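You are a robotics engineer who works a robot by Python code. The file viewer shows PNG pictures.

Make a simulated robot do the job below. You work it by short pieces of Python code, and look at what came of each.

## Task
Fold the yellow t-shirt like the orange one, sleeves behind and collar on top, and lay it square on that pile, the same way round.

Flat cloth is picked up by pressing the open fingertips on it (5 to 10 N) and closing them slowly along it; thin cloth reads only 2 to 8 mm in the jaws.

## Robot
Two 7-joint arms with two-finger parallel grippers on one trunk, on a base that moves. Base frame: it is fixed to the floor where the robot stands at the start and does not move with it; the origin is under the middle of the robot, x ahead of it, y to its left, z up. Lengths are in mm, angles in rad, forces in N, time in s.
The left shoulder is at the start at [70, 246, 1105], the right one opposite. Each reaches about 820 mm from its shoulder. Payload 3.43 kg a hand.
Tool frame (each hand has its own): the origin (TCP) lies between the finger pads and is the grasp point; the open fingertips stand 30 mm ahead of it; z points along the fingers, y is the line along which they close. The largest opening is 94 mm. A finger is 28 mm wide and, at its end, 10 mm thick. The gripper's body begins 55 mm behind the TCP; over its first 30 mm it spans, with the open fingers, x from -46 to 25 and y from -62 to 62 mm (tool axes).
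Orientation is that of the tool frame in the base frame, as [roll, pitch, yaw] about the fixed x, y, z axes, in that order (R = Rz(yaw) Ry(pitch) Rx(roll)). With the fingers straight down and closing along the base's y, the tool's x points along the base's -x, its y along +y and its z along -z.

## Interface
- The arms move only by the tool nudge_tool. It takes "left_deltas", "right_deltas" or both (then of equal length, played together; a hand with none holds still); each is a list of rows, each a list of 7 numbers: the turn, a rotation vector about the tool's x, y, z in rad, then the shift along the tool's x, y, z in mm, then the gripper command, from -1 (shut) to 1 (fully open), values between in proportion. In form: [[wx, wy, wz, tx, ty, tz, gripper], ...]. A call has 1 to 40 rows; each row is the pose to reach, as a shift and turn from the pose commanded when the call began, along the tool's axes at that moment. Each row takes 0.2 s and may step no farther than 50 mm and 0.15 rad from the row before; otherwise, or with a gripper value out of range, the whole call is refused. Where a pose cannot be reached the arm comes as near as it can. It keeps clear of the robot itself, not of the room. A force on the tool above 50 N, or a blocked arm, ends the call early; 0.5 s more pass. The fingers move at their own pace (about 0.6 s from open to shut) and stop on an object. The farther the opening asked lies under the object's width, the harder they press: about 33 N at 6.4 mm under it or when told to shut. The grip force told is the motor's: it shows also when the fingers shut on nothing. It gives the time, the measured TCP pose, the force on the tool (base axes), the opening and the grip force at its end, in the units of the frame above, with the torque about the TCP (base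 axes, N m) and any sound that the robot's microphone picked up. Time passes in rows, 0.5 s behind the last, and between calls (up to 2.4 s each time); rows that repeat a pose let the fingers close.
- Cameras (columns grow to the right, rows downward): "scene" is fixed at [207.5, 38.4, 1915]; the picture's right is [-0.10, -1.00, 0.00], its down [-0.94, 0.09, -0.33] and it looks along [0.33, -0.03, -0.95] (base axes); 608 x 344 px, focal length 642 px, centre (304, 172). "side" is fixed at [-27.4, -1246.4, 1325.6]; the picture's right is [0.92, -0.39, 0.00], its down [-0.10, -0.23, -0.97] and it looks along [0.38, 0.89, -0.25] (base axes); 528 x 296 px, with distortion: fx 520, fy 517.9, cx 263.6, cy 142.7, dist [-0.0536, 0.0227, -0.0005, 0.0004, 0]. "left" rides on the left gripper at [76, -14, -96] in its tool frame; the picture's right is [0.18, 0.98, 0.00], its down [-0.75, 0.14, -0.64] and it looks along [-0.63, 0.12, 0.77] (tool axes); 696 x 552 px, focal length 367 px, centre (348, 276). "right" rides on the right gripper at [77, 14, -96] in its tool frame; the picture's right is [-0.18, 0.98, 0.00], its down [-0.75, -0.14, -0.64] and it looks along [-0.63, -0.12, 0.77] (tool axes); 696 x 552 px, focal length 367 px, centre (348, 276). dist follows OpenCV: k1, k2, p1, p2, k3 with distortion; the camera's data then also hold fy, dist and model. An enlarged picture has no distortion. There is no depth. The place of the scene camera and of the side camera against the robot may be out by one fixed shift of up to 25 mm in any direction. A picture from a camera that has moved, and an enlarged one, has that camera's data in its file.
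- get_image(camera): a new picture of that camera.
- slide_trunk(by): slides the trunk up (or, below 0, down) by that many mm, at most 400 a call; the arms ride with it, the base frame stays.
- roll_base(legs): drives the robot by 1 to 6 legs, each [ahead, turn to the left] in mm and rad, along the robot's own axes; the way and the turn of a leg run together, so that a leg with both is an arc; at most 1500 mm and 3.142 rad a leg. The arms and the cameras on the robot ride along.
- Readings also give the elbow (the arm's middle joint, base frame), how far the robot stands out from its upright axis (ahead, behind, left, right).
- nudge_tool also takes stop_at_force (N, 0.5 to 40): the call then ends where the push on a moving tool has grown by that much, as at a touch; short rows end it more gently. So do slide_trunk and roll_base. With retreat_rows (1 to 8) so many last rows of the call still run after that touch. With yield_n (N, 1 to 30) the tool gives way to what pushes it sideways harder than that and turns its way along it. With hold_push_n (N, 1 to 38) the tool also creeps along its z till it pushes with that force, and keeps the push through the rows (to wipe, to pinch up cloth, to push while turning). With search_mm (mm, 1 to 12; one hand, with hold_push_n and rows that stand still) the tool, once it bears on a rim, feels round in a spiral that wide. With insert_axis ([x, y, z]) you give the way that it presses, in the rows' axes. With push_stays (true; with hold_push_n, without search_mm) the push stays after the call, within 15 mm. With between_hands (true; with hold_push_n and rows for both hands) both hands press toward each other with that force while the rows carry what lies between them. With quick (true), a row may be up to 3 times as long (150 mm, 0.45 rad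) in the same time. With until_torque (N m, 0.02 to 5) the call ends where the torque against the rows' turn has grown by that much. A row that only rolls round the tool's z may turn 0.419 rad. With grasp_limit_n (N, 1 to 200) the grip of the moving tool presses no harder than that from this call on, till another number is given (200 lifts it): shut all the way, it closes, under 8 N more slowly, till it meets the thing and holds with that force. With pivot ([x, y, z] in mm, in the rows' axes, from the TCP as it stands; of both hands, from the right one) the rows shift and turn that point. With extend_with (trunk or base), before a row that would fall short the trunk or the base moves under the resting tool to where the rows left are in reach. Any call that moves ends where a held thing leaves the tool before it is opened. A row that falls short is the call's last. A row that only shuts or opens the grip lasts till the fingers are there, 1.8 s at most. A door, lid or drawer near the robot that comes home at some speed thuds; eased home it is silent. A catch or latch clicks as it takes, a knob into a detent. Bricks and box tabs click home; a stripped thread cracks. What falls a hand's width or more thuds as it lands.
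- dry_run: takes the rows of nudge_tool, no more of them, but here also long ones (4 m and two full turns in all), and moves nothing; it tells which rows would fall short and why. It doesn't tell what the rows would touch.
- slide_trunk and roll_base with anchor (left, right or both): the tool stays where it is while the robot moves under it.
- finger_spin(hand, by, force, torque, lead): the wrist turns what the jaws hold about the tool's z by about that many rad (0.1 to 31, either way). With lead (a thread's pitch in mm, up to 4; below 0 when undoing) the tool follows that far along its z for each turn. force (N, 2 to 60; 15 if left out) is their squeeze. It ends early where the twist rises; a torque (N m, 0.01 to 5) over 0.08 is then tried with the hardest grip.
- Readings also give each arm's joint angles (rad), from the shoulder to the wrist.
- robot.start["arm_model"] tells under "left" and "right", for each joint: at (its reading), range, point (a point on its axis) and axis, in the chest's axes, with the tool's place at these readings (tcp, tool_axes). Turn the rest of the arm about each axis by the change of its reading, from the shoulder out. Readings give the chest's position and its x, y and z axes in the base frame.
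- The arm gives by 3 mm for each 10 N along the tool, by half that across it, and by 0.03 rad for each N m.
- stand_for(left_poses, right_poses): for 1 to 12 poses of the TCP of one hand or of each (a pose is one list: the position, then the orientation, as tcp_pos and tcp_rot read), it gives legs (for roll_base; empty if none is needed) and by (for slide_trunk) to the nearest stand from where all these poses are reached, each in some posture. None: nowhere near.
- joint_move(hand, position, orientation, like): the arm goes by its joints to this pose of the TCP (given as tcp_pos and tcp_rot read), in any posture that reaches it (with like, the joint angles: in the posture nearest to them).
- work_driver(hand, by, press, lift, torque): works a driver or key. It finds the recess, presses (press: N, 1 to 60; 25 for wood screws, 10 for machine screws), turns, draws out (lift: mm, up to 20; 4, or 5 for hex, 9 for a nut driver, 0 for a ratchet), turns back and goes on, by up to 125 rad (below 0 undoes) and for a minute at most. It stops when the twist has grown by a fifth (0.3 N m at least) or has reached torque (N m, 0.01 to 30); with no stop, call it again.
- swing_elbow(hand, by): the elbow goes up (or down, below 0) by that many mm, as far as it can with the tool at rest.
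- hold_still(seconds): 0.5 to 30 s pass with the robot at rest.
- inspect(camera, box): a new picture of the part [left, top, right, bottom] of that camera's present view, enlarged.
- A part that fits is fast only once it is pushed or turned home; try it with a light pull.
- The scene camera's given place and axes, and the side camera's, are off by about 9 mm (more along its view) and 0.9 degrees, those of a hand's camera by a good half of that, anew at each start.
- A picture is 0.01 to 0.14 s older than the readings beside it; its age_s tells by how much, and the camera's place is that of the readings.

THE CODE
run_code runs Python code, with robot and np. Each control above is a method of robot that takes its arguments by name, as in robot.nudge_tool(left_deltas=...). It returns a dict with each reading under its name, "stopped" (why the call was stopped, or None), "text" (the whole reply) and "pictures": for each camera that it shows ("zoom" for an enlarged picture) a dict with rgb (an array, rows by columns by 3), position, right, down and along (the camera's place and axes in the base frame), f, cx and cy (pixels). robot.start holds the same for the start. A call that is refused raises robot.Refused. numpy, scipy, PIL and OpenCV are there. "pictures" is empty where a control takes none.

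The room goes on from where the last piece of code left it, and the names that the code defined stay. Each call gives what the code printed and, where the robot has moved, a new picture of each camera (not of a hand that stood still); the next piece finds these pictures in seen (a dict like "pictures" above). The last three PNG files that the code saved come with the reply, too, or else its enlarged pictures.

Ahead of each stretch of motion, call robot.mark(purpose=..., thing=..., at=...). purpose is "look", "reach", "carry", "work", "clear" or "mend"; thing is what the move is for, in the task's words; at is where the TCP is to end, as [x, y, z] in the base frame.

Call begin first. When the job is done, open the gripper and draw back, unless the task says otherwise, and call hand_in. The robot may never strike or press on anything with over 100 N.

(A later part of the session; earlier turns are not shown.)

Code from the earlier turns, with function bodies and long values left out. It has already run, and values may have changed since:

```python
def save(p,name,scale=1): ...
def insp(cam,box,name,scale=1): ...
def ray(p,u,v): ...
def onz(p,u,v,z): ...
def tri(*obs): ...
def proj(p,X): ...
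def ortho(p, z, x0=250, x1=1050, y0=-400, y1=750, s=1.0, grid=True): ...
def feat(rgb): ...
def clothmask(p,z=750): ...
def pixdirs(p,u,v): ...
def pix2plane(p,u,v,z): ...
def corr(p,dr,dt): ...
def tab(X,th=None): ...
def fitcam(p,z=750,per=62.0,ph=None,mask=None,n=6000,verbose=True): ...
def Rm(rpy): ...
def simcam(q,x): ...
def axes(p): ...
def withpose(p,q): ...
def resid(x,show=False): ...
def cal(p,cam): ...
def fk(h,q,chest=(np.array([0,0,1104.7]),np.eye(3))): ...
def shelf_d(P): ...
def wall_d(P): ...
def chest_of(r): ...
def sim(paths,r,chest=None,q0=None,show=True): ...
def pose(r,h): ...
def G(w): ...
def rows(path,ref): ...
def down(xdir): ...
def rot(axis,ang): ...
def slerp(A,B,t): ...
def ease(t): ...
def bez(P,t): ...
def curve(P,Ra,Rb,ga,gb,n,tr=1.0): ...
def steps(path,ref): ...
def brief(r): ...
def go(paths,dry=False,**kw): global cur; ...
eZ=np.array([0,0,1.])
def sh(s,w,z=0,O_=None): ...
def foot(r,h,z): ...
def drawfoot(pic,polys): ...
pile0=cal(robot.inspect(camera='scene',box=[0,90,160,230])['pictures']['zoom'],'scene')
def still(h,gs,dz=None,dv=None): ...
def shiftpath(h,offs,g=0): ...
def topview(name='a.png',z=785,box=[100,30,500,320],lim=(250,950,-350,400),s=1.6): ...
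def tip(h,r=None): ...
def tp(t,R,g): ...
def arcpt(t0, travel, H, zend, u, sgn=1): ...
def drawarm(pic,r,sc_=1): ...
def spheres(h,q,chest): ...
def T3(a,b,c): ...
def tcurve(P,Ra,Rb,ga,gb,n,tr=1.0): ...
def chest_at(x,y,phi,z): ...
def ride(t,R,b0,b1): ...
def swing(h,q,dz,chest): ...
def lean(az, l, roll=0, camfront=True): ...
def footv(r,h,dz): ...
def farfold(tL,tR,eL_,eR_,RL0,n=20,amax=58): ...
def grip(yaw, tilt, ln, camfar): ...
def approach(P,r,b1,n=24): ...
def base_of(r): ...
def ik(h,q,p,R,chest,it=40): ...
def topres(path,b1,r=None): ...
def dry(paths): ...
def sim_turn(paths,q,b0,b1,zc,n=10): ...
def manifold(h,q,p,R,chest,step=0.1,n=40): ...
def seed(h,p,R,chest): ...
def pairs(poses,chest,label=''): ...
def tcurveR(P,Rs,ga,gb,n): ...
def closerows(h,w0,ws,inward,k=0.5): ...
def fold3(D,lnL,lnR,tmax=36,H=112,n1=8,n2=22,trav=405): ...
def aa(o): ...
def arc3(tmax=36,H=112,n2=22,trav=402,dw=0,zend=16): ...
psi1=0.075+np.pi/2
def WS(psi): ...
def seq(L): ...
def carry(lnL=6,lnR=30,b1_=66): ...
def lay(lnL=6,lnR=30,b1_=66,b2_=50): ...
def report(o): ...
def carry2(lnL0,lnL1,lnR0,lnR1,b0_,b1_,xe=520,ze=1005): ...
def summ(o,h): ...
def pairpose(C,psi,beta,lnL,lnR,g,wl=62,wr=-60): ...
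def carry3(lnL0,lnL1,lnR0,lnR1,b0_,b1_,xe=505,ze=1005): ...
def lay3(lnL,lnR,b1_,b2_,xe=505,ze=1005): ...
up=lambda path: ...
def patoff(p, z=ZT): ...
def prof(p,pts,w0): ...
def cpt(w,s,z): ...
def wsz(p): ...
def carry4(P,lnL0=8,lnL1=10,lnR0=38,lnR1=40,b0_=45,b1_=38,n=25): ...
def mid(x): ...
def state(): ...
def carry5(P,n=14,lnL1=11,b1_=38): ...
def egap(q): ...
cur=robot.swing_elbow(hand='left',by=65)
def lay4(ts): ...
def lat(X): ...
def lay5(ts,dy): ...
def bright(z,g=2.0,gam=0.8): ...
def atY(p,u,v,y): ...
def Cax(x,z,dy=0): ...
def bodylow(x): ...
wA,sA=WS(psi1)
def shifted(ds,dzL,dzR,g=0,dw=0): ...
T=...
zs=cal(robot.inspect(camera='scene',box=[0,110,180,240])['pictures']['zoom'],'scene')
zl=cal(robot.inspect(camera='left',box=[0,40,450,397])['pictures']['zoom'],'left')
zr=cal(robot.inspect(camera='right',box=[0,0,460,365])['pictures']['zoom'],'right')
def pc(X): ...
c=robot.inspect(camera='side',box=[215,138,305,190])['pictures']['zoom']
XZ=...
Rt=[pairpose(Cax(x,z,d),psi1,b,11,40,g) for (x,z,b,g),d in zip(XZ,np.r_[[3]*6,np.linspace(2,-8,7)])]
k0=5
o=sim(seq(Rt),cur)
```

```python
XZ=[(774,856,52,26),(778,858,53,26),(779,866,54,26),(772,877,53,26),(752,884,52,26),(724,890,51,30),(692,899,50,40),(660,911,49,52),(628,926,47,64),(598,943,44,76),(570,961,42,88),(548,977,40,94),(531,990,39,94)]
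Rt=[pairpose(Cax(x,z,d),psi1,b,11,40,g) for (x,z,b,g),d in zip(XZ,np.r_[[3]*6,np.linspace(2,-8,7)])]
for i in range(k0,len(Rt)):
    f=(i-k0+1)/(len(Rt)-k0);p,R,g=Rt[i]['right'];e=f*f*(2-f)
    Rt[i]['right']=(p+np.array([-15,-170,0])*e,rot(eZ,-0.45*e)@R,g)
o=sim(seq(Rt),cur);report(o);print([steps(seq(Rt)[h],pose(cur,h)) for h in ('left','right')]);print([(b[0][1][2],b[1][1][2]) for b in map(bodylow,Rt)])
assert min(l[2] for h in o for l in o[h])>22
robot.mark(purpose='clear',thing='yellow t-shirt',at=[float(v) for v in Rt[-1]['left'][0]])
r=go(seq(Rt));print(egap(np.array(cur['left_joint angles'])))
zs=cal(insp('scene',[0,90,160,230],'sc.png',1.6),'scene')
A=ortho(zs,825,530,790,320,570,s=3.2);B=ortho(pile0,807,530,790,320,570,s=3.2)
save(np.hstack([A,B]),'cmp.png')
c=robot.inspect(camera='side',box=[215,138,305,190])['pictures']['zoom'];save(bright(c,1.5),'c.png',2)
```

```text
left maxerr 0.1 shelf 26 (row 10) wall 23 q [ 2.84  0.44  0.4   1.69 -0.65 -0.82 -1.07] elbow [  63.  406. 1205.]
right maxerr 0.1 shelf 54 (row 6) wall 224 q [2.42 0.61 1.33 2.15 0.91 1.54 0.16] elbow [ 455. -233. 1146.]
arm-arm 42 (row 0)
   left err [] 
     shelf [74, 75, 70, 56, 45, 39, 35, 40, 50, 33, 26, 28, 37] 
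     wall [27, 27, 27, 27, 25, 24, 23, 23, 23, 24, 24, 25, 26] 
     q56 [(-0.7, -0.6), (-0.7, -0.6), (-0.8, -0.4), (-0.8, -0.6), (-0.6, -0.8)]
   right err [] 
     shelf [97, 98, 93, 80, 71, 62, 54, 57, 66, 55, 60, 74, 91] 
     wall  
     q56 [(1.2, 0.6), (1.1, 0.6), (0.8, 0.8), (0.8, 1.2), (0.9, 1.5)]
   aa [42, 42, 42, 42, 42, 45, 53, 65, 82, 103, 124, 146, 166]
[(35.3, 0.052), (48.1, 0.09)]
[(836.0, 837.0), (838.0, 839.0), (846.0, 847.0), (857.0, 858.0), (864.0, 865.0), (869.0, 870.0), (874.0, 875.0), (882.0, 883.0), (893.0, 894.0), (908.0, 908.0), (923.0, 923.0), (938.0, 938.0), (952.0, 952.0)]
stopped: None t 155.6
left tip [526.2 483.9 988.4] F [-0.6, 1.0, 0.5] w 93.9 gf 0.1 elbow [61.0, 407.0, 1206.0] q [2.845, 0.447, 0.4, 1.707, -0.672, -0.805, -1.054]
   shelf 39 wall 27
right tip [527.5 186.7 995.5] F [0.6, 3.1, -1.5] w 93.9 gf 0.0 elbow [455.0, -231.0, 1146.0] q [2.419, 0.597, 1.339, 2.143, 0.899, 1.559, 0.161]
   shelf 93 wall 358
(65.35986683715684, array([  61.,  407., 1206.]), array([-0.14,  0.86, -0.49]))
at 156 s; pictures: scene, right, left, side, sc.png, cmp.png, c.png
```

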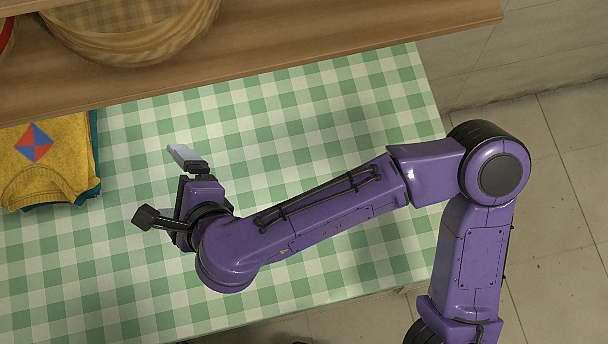

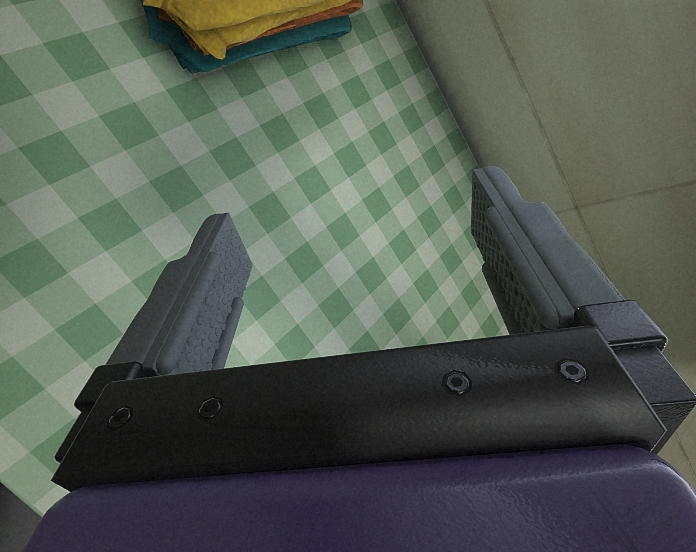

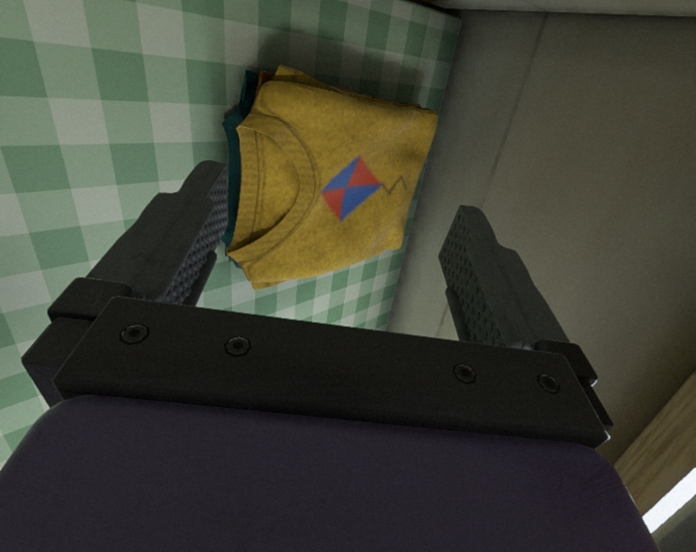

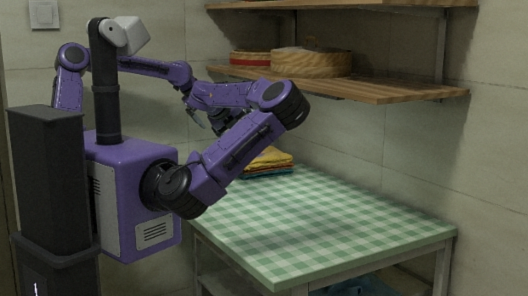

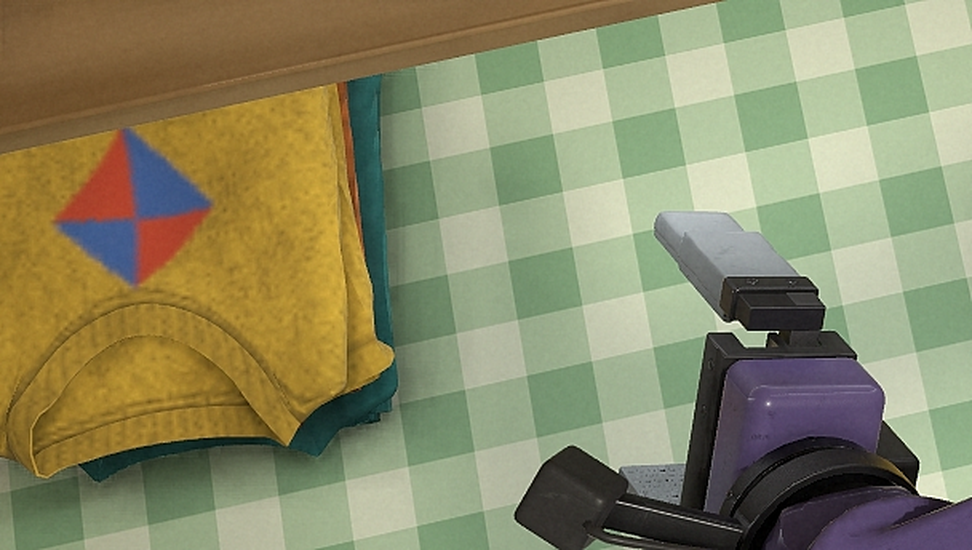

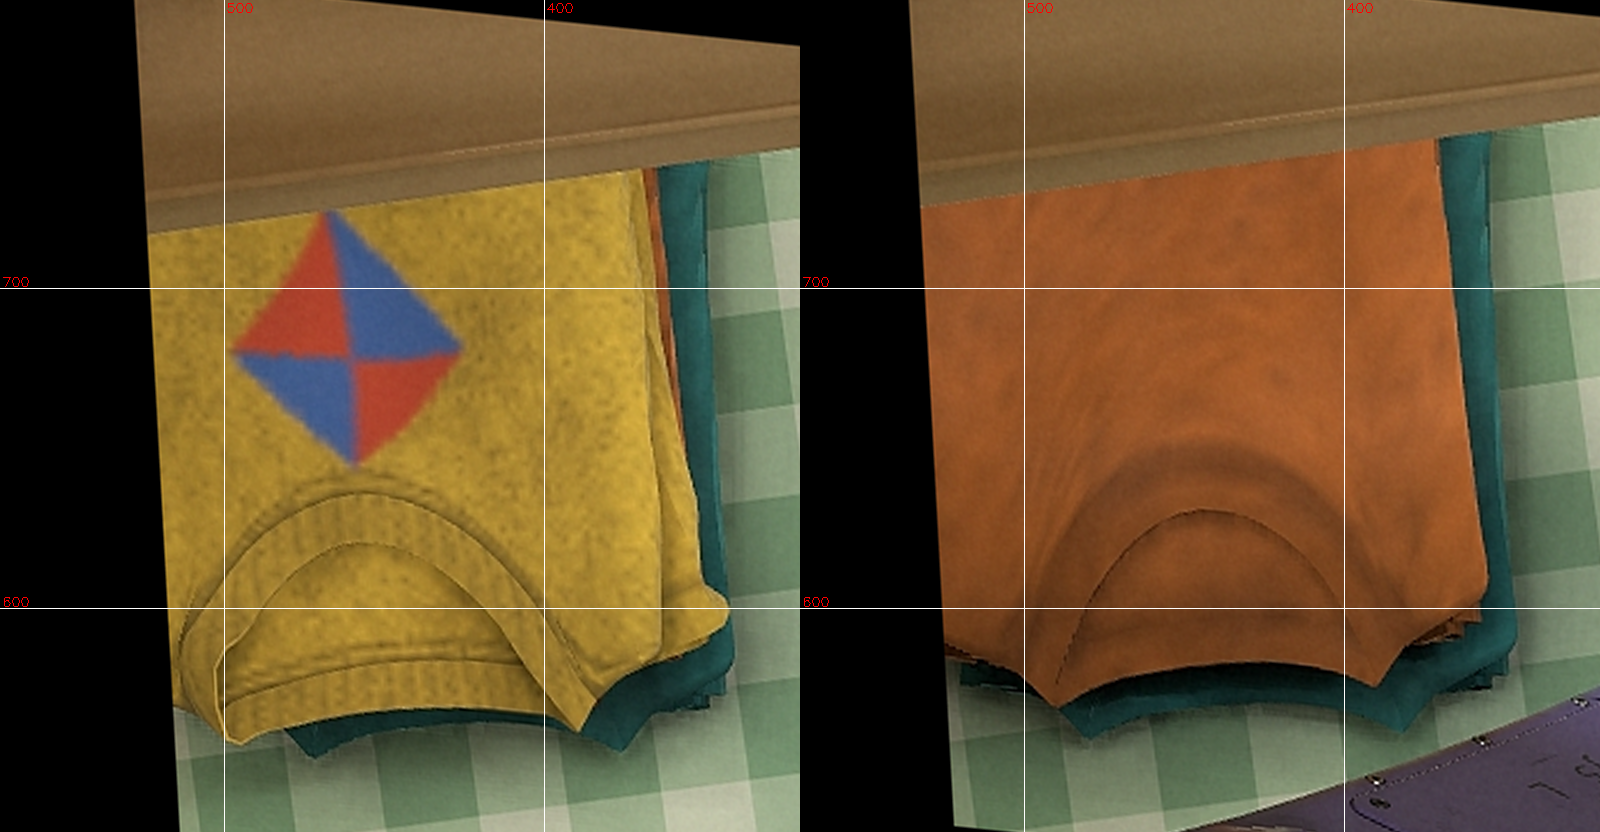

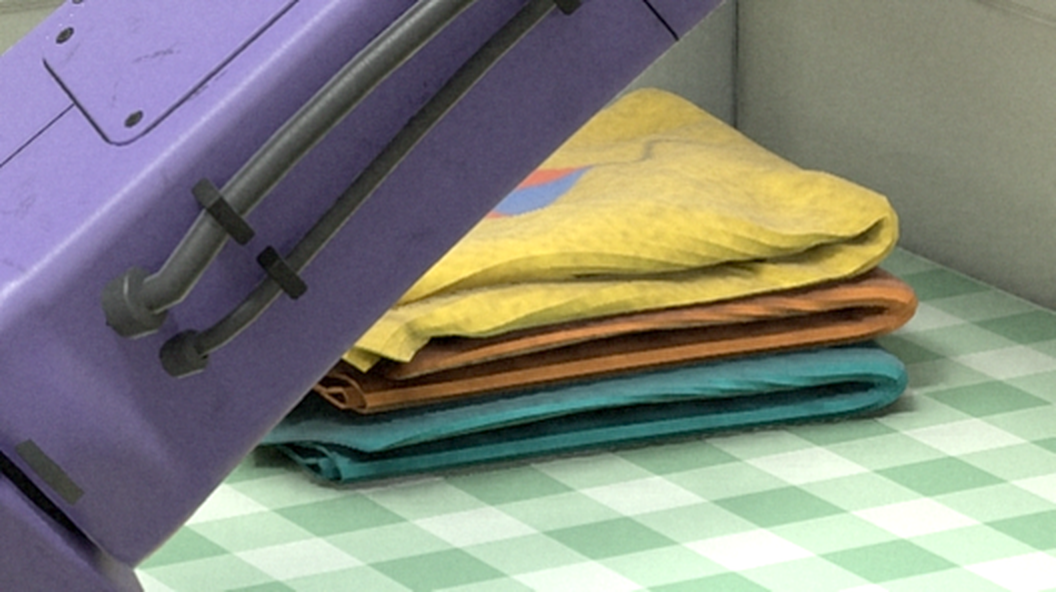

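```python
zl=cal(robot.inspect(camera='left',box=[190,50,500,296])['pictures']['zoom'],'left')
zr=cal(robot.inspect(camera='right',box=[130,0,380,110])['pictures']['zoom'],'right')
save(bright(zl,1.7),'l.png',1.4);save(bright(zr,1.6),'r.png',1.4)
pl=cal(seen['left'],'left')
for nm,uv,z in (('neck L',(238,126),822),('neck R',(227,254),822),('hem L',(281,66),815),('hem R',(256,288),812),('crease L',(437,113),838),('crease R',(401,248),834),('shoulder L',(263,84),826)):
    print(nm,pc(onz(pl,*uv,z)))
print('orange neck',pc([575,388,807]),pc([569.5,488.6,807]))
A=ortho(zs,790,540,760,320,500,s=4,grid=False);B=ortho(pile0,790,540,760,320,500,s=4,grid=False)
save(((A.astype(int)+B)//2).astype(np.uint8),'ov.png')
```

```text
neck L [-222.6   50.4  822. ]
neck R [-228.5  -56.8  822. ]
hem L [-185.4   94.9  815. ]
hem R [-191.  -107.9  812. ]
crease L [ -2.8  80.1 838. ]
crease R [  6.1 -84.8 834. ]
shoulder L [-206.2   81.4  826. ]
orange neck [-217.9  -50.8  807. ] [-215.9   49.9  807. ]
at 156 s; pictures: l.png, r.png, ov.png
```

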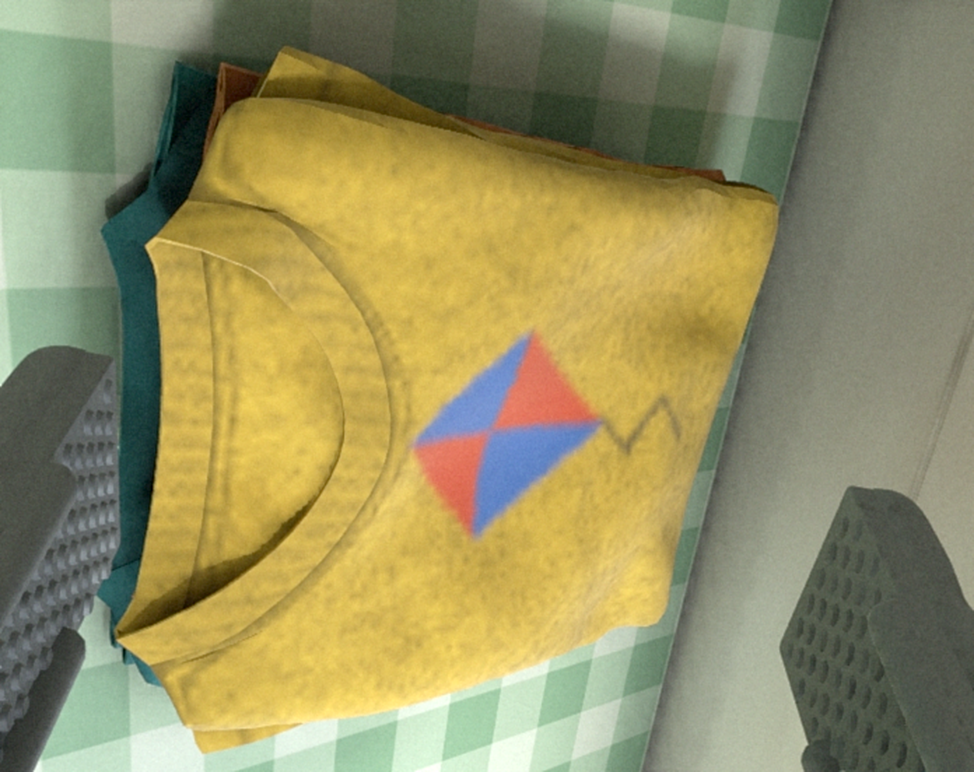

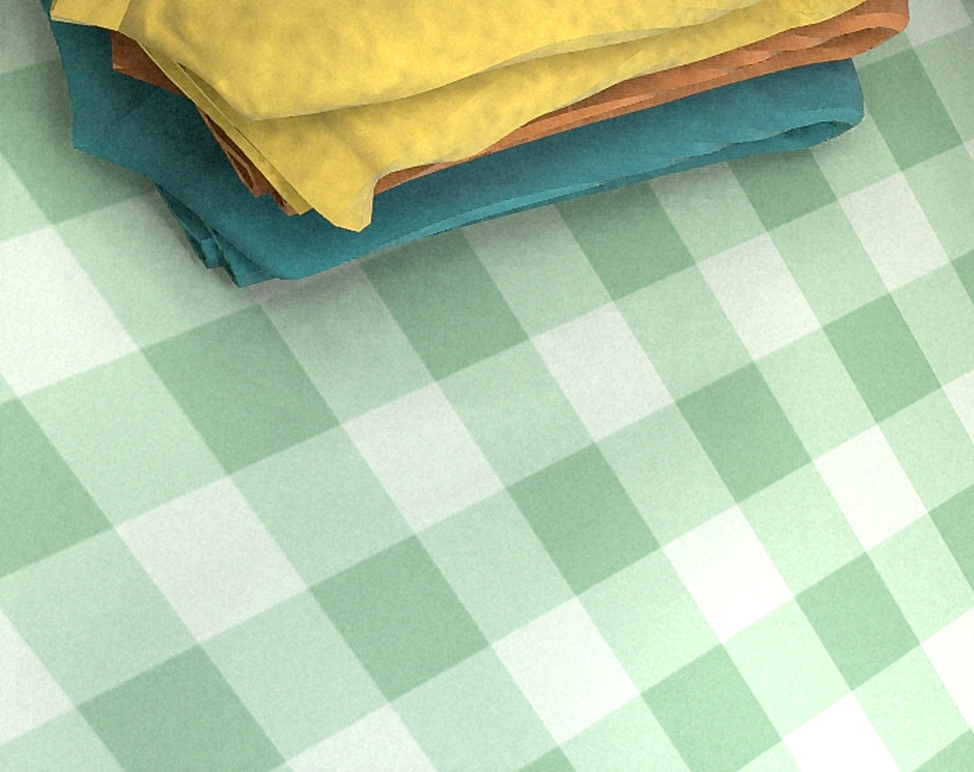

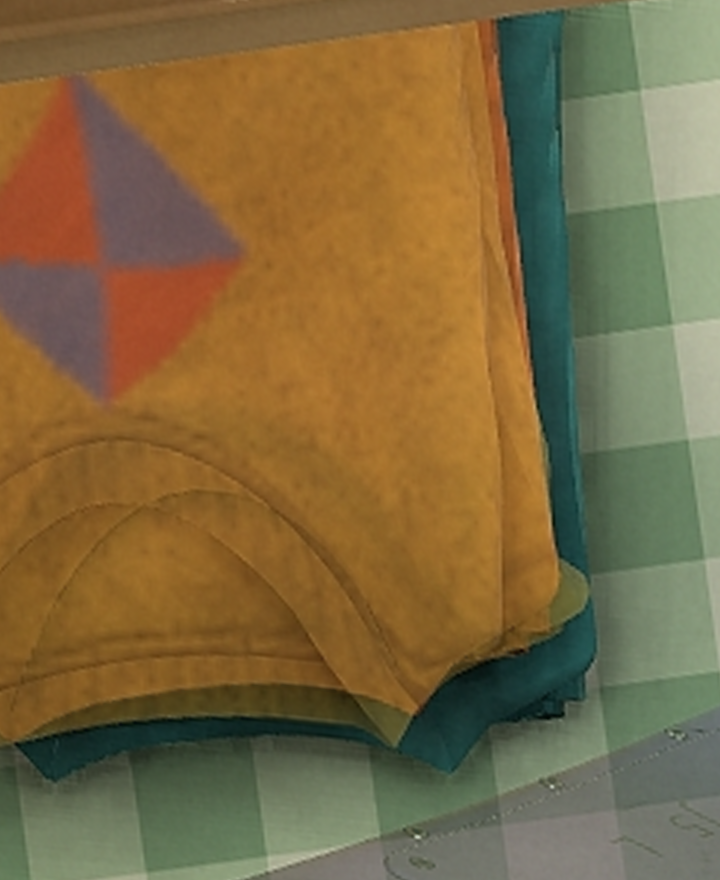

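Request:
hand_in()

```text
Handed in.
```

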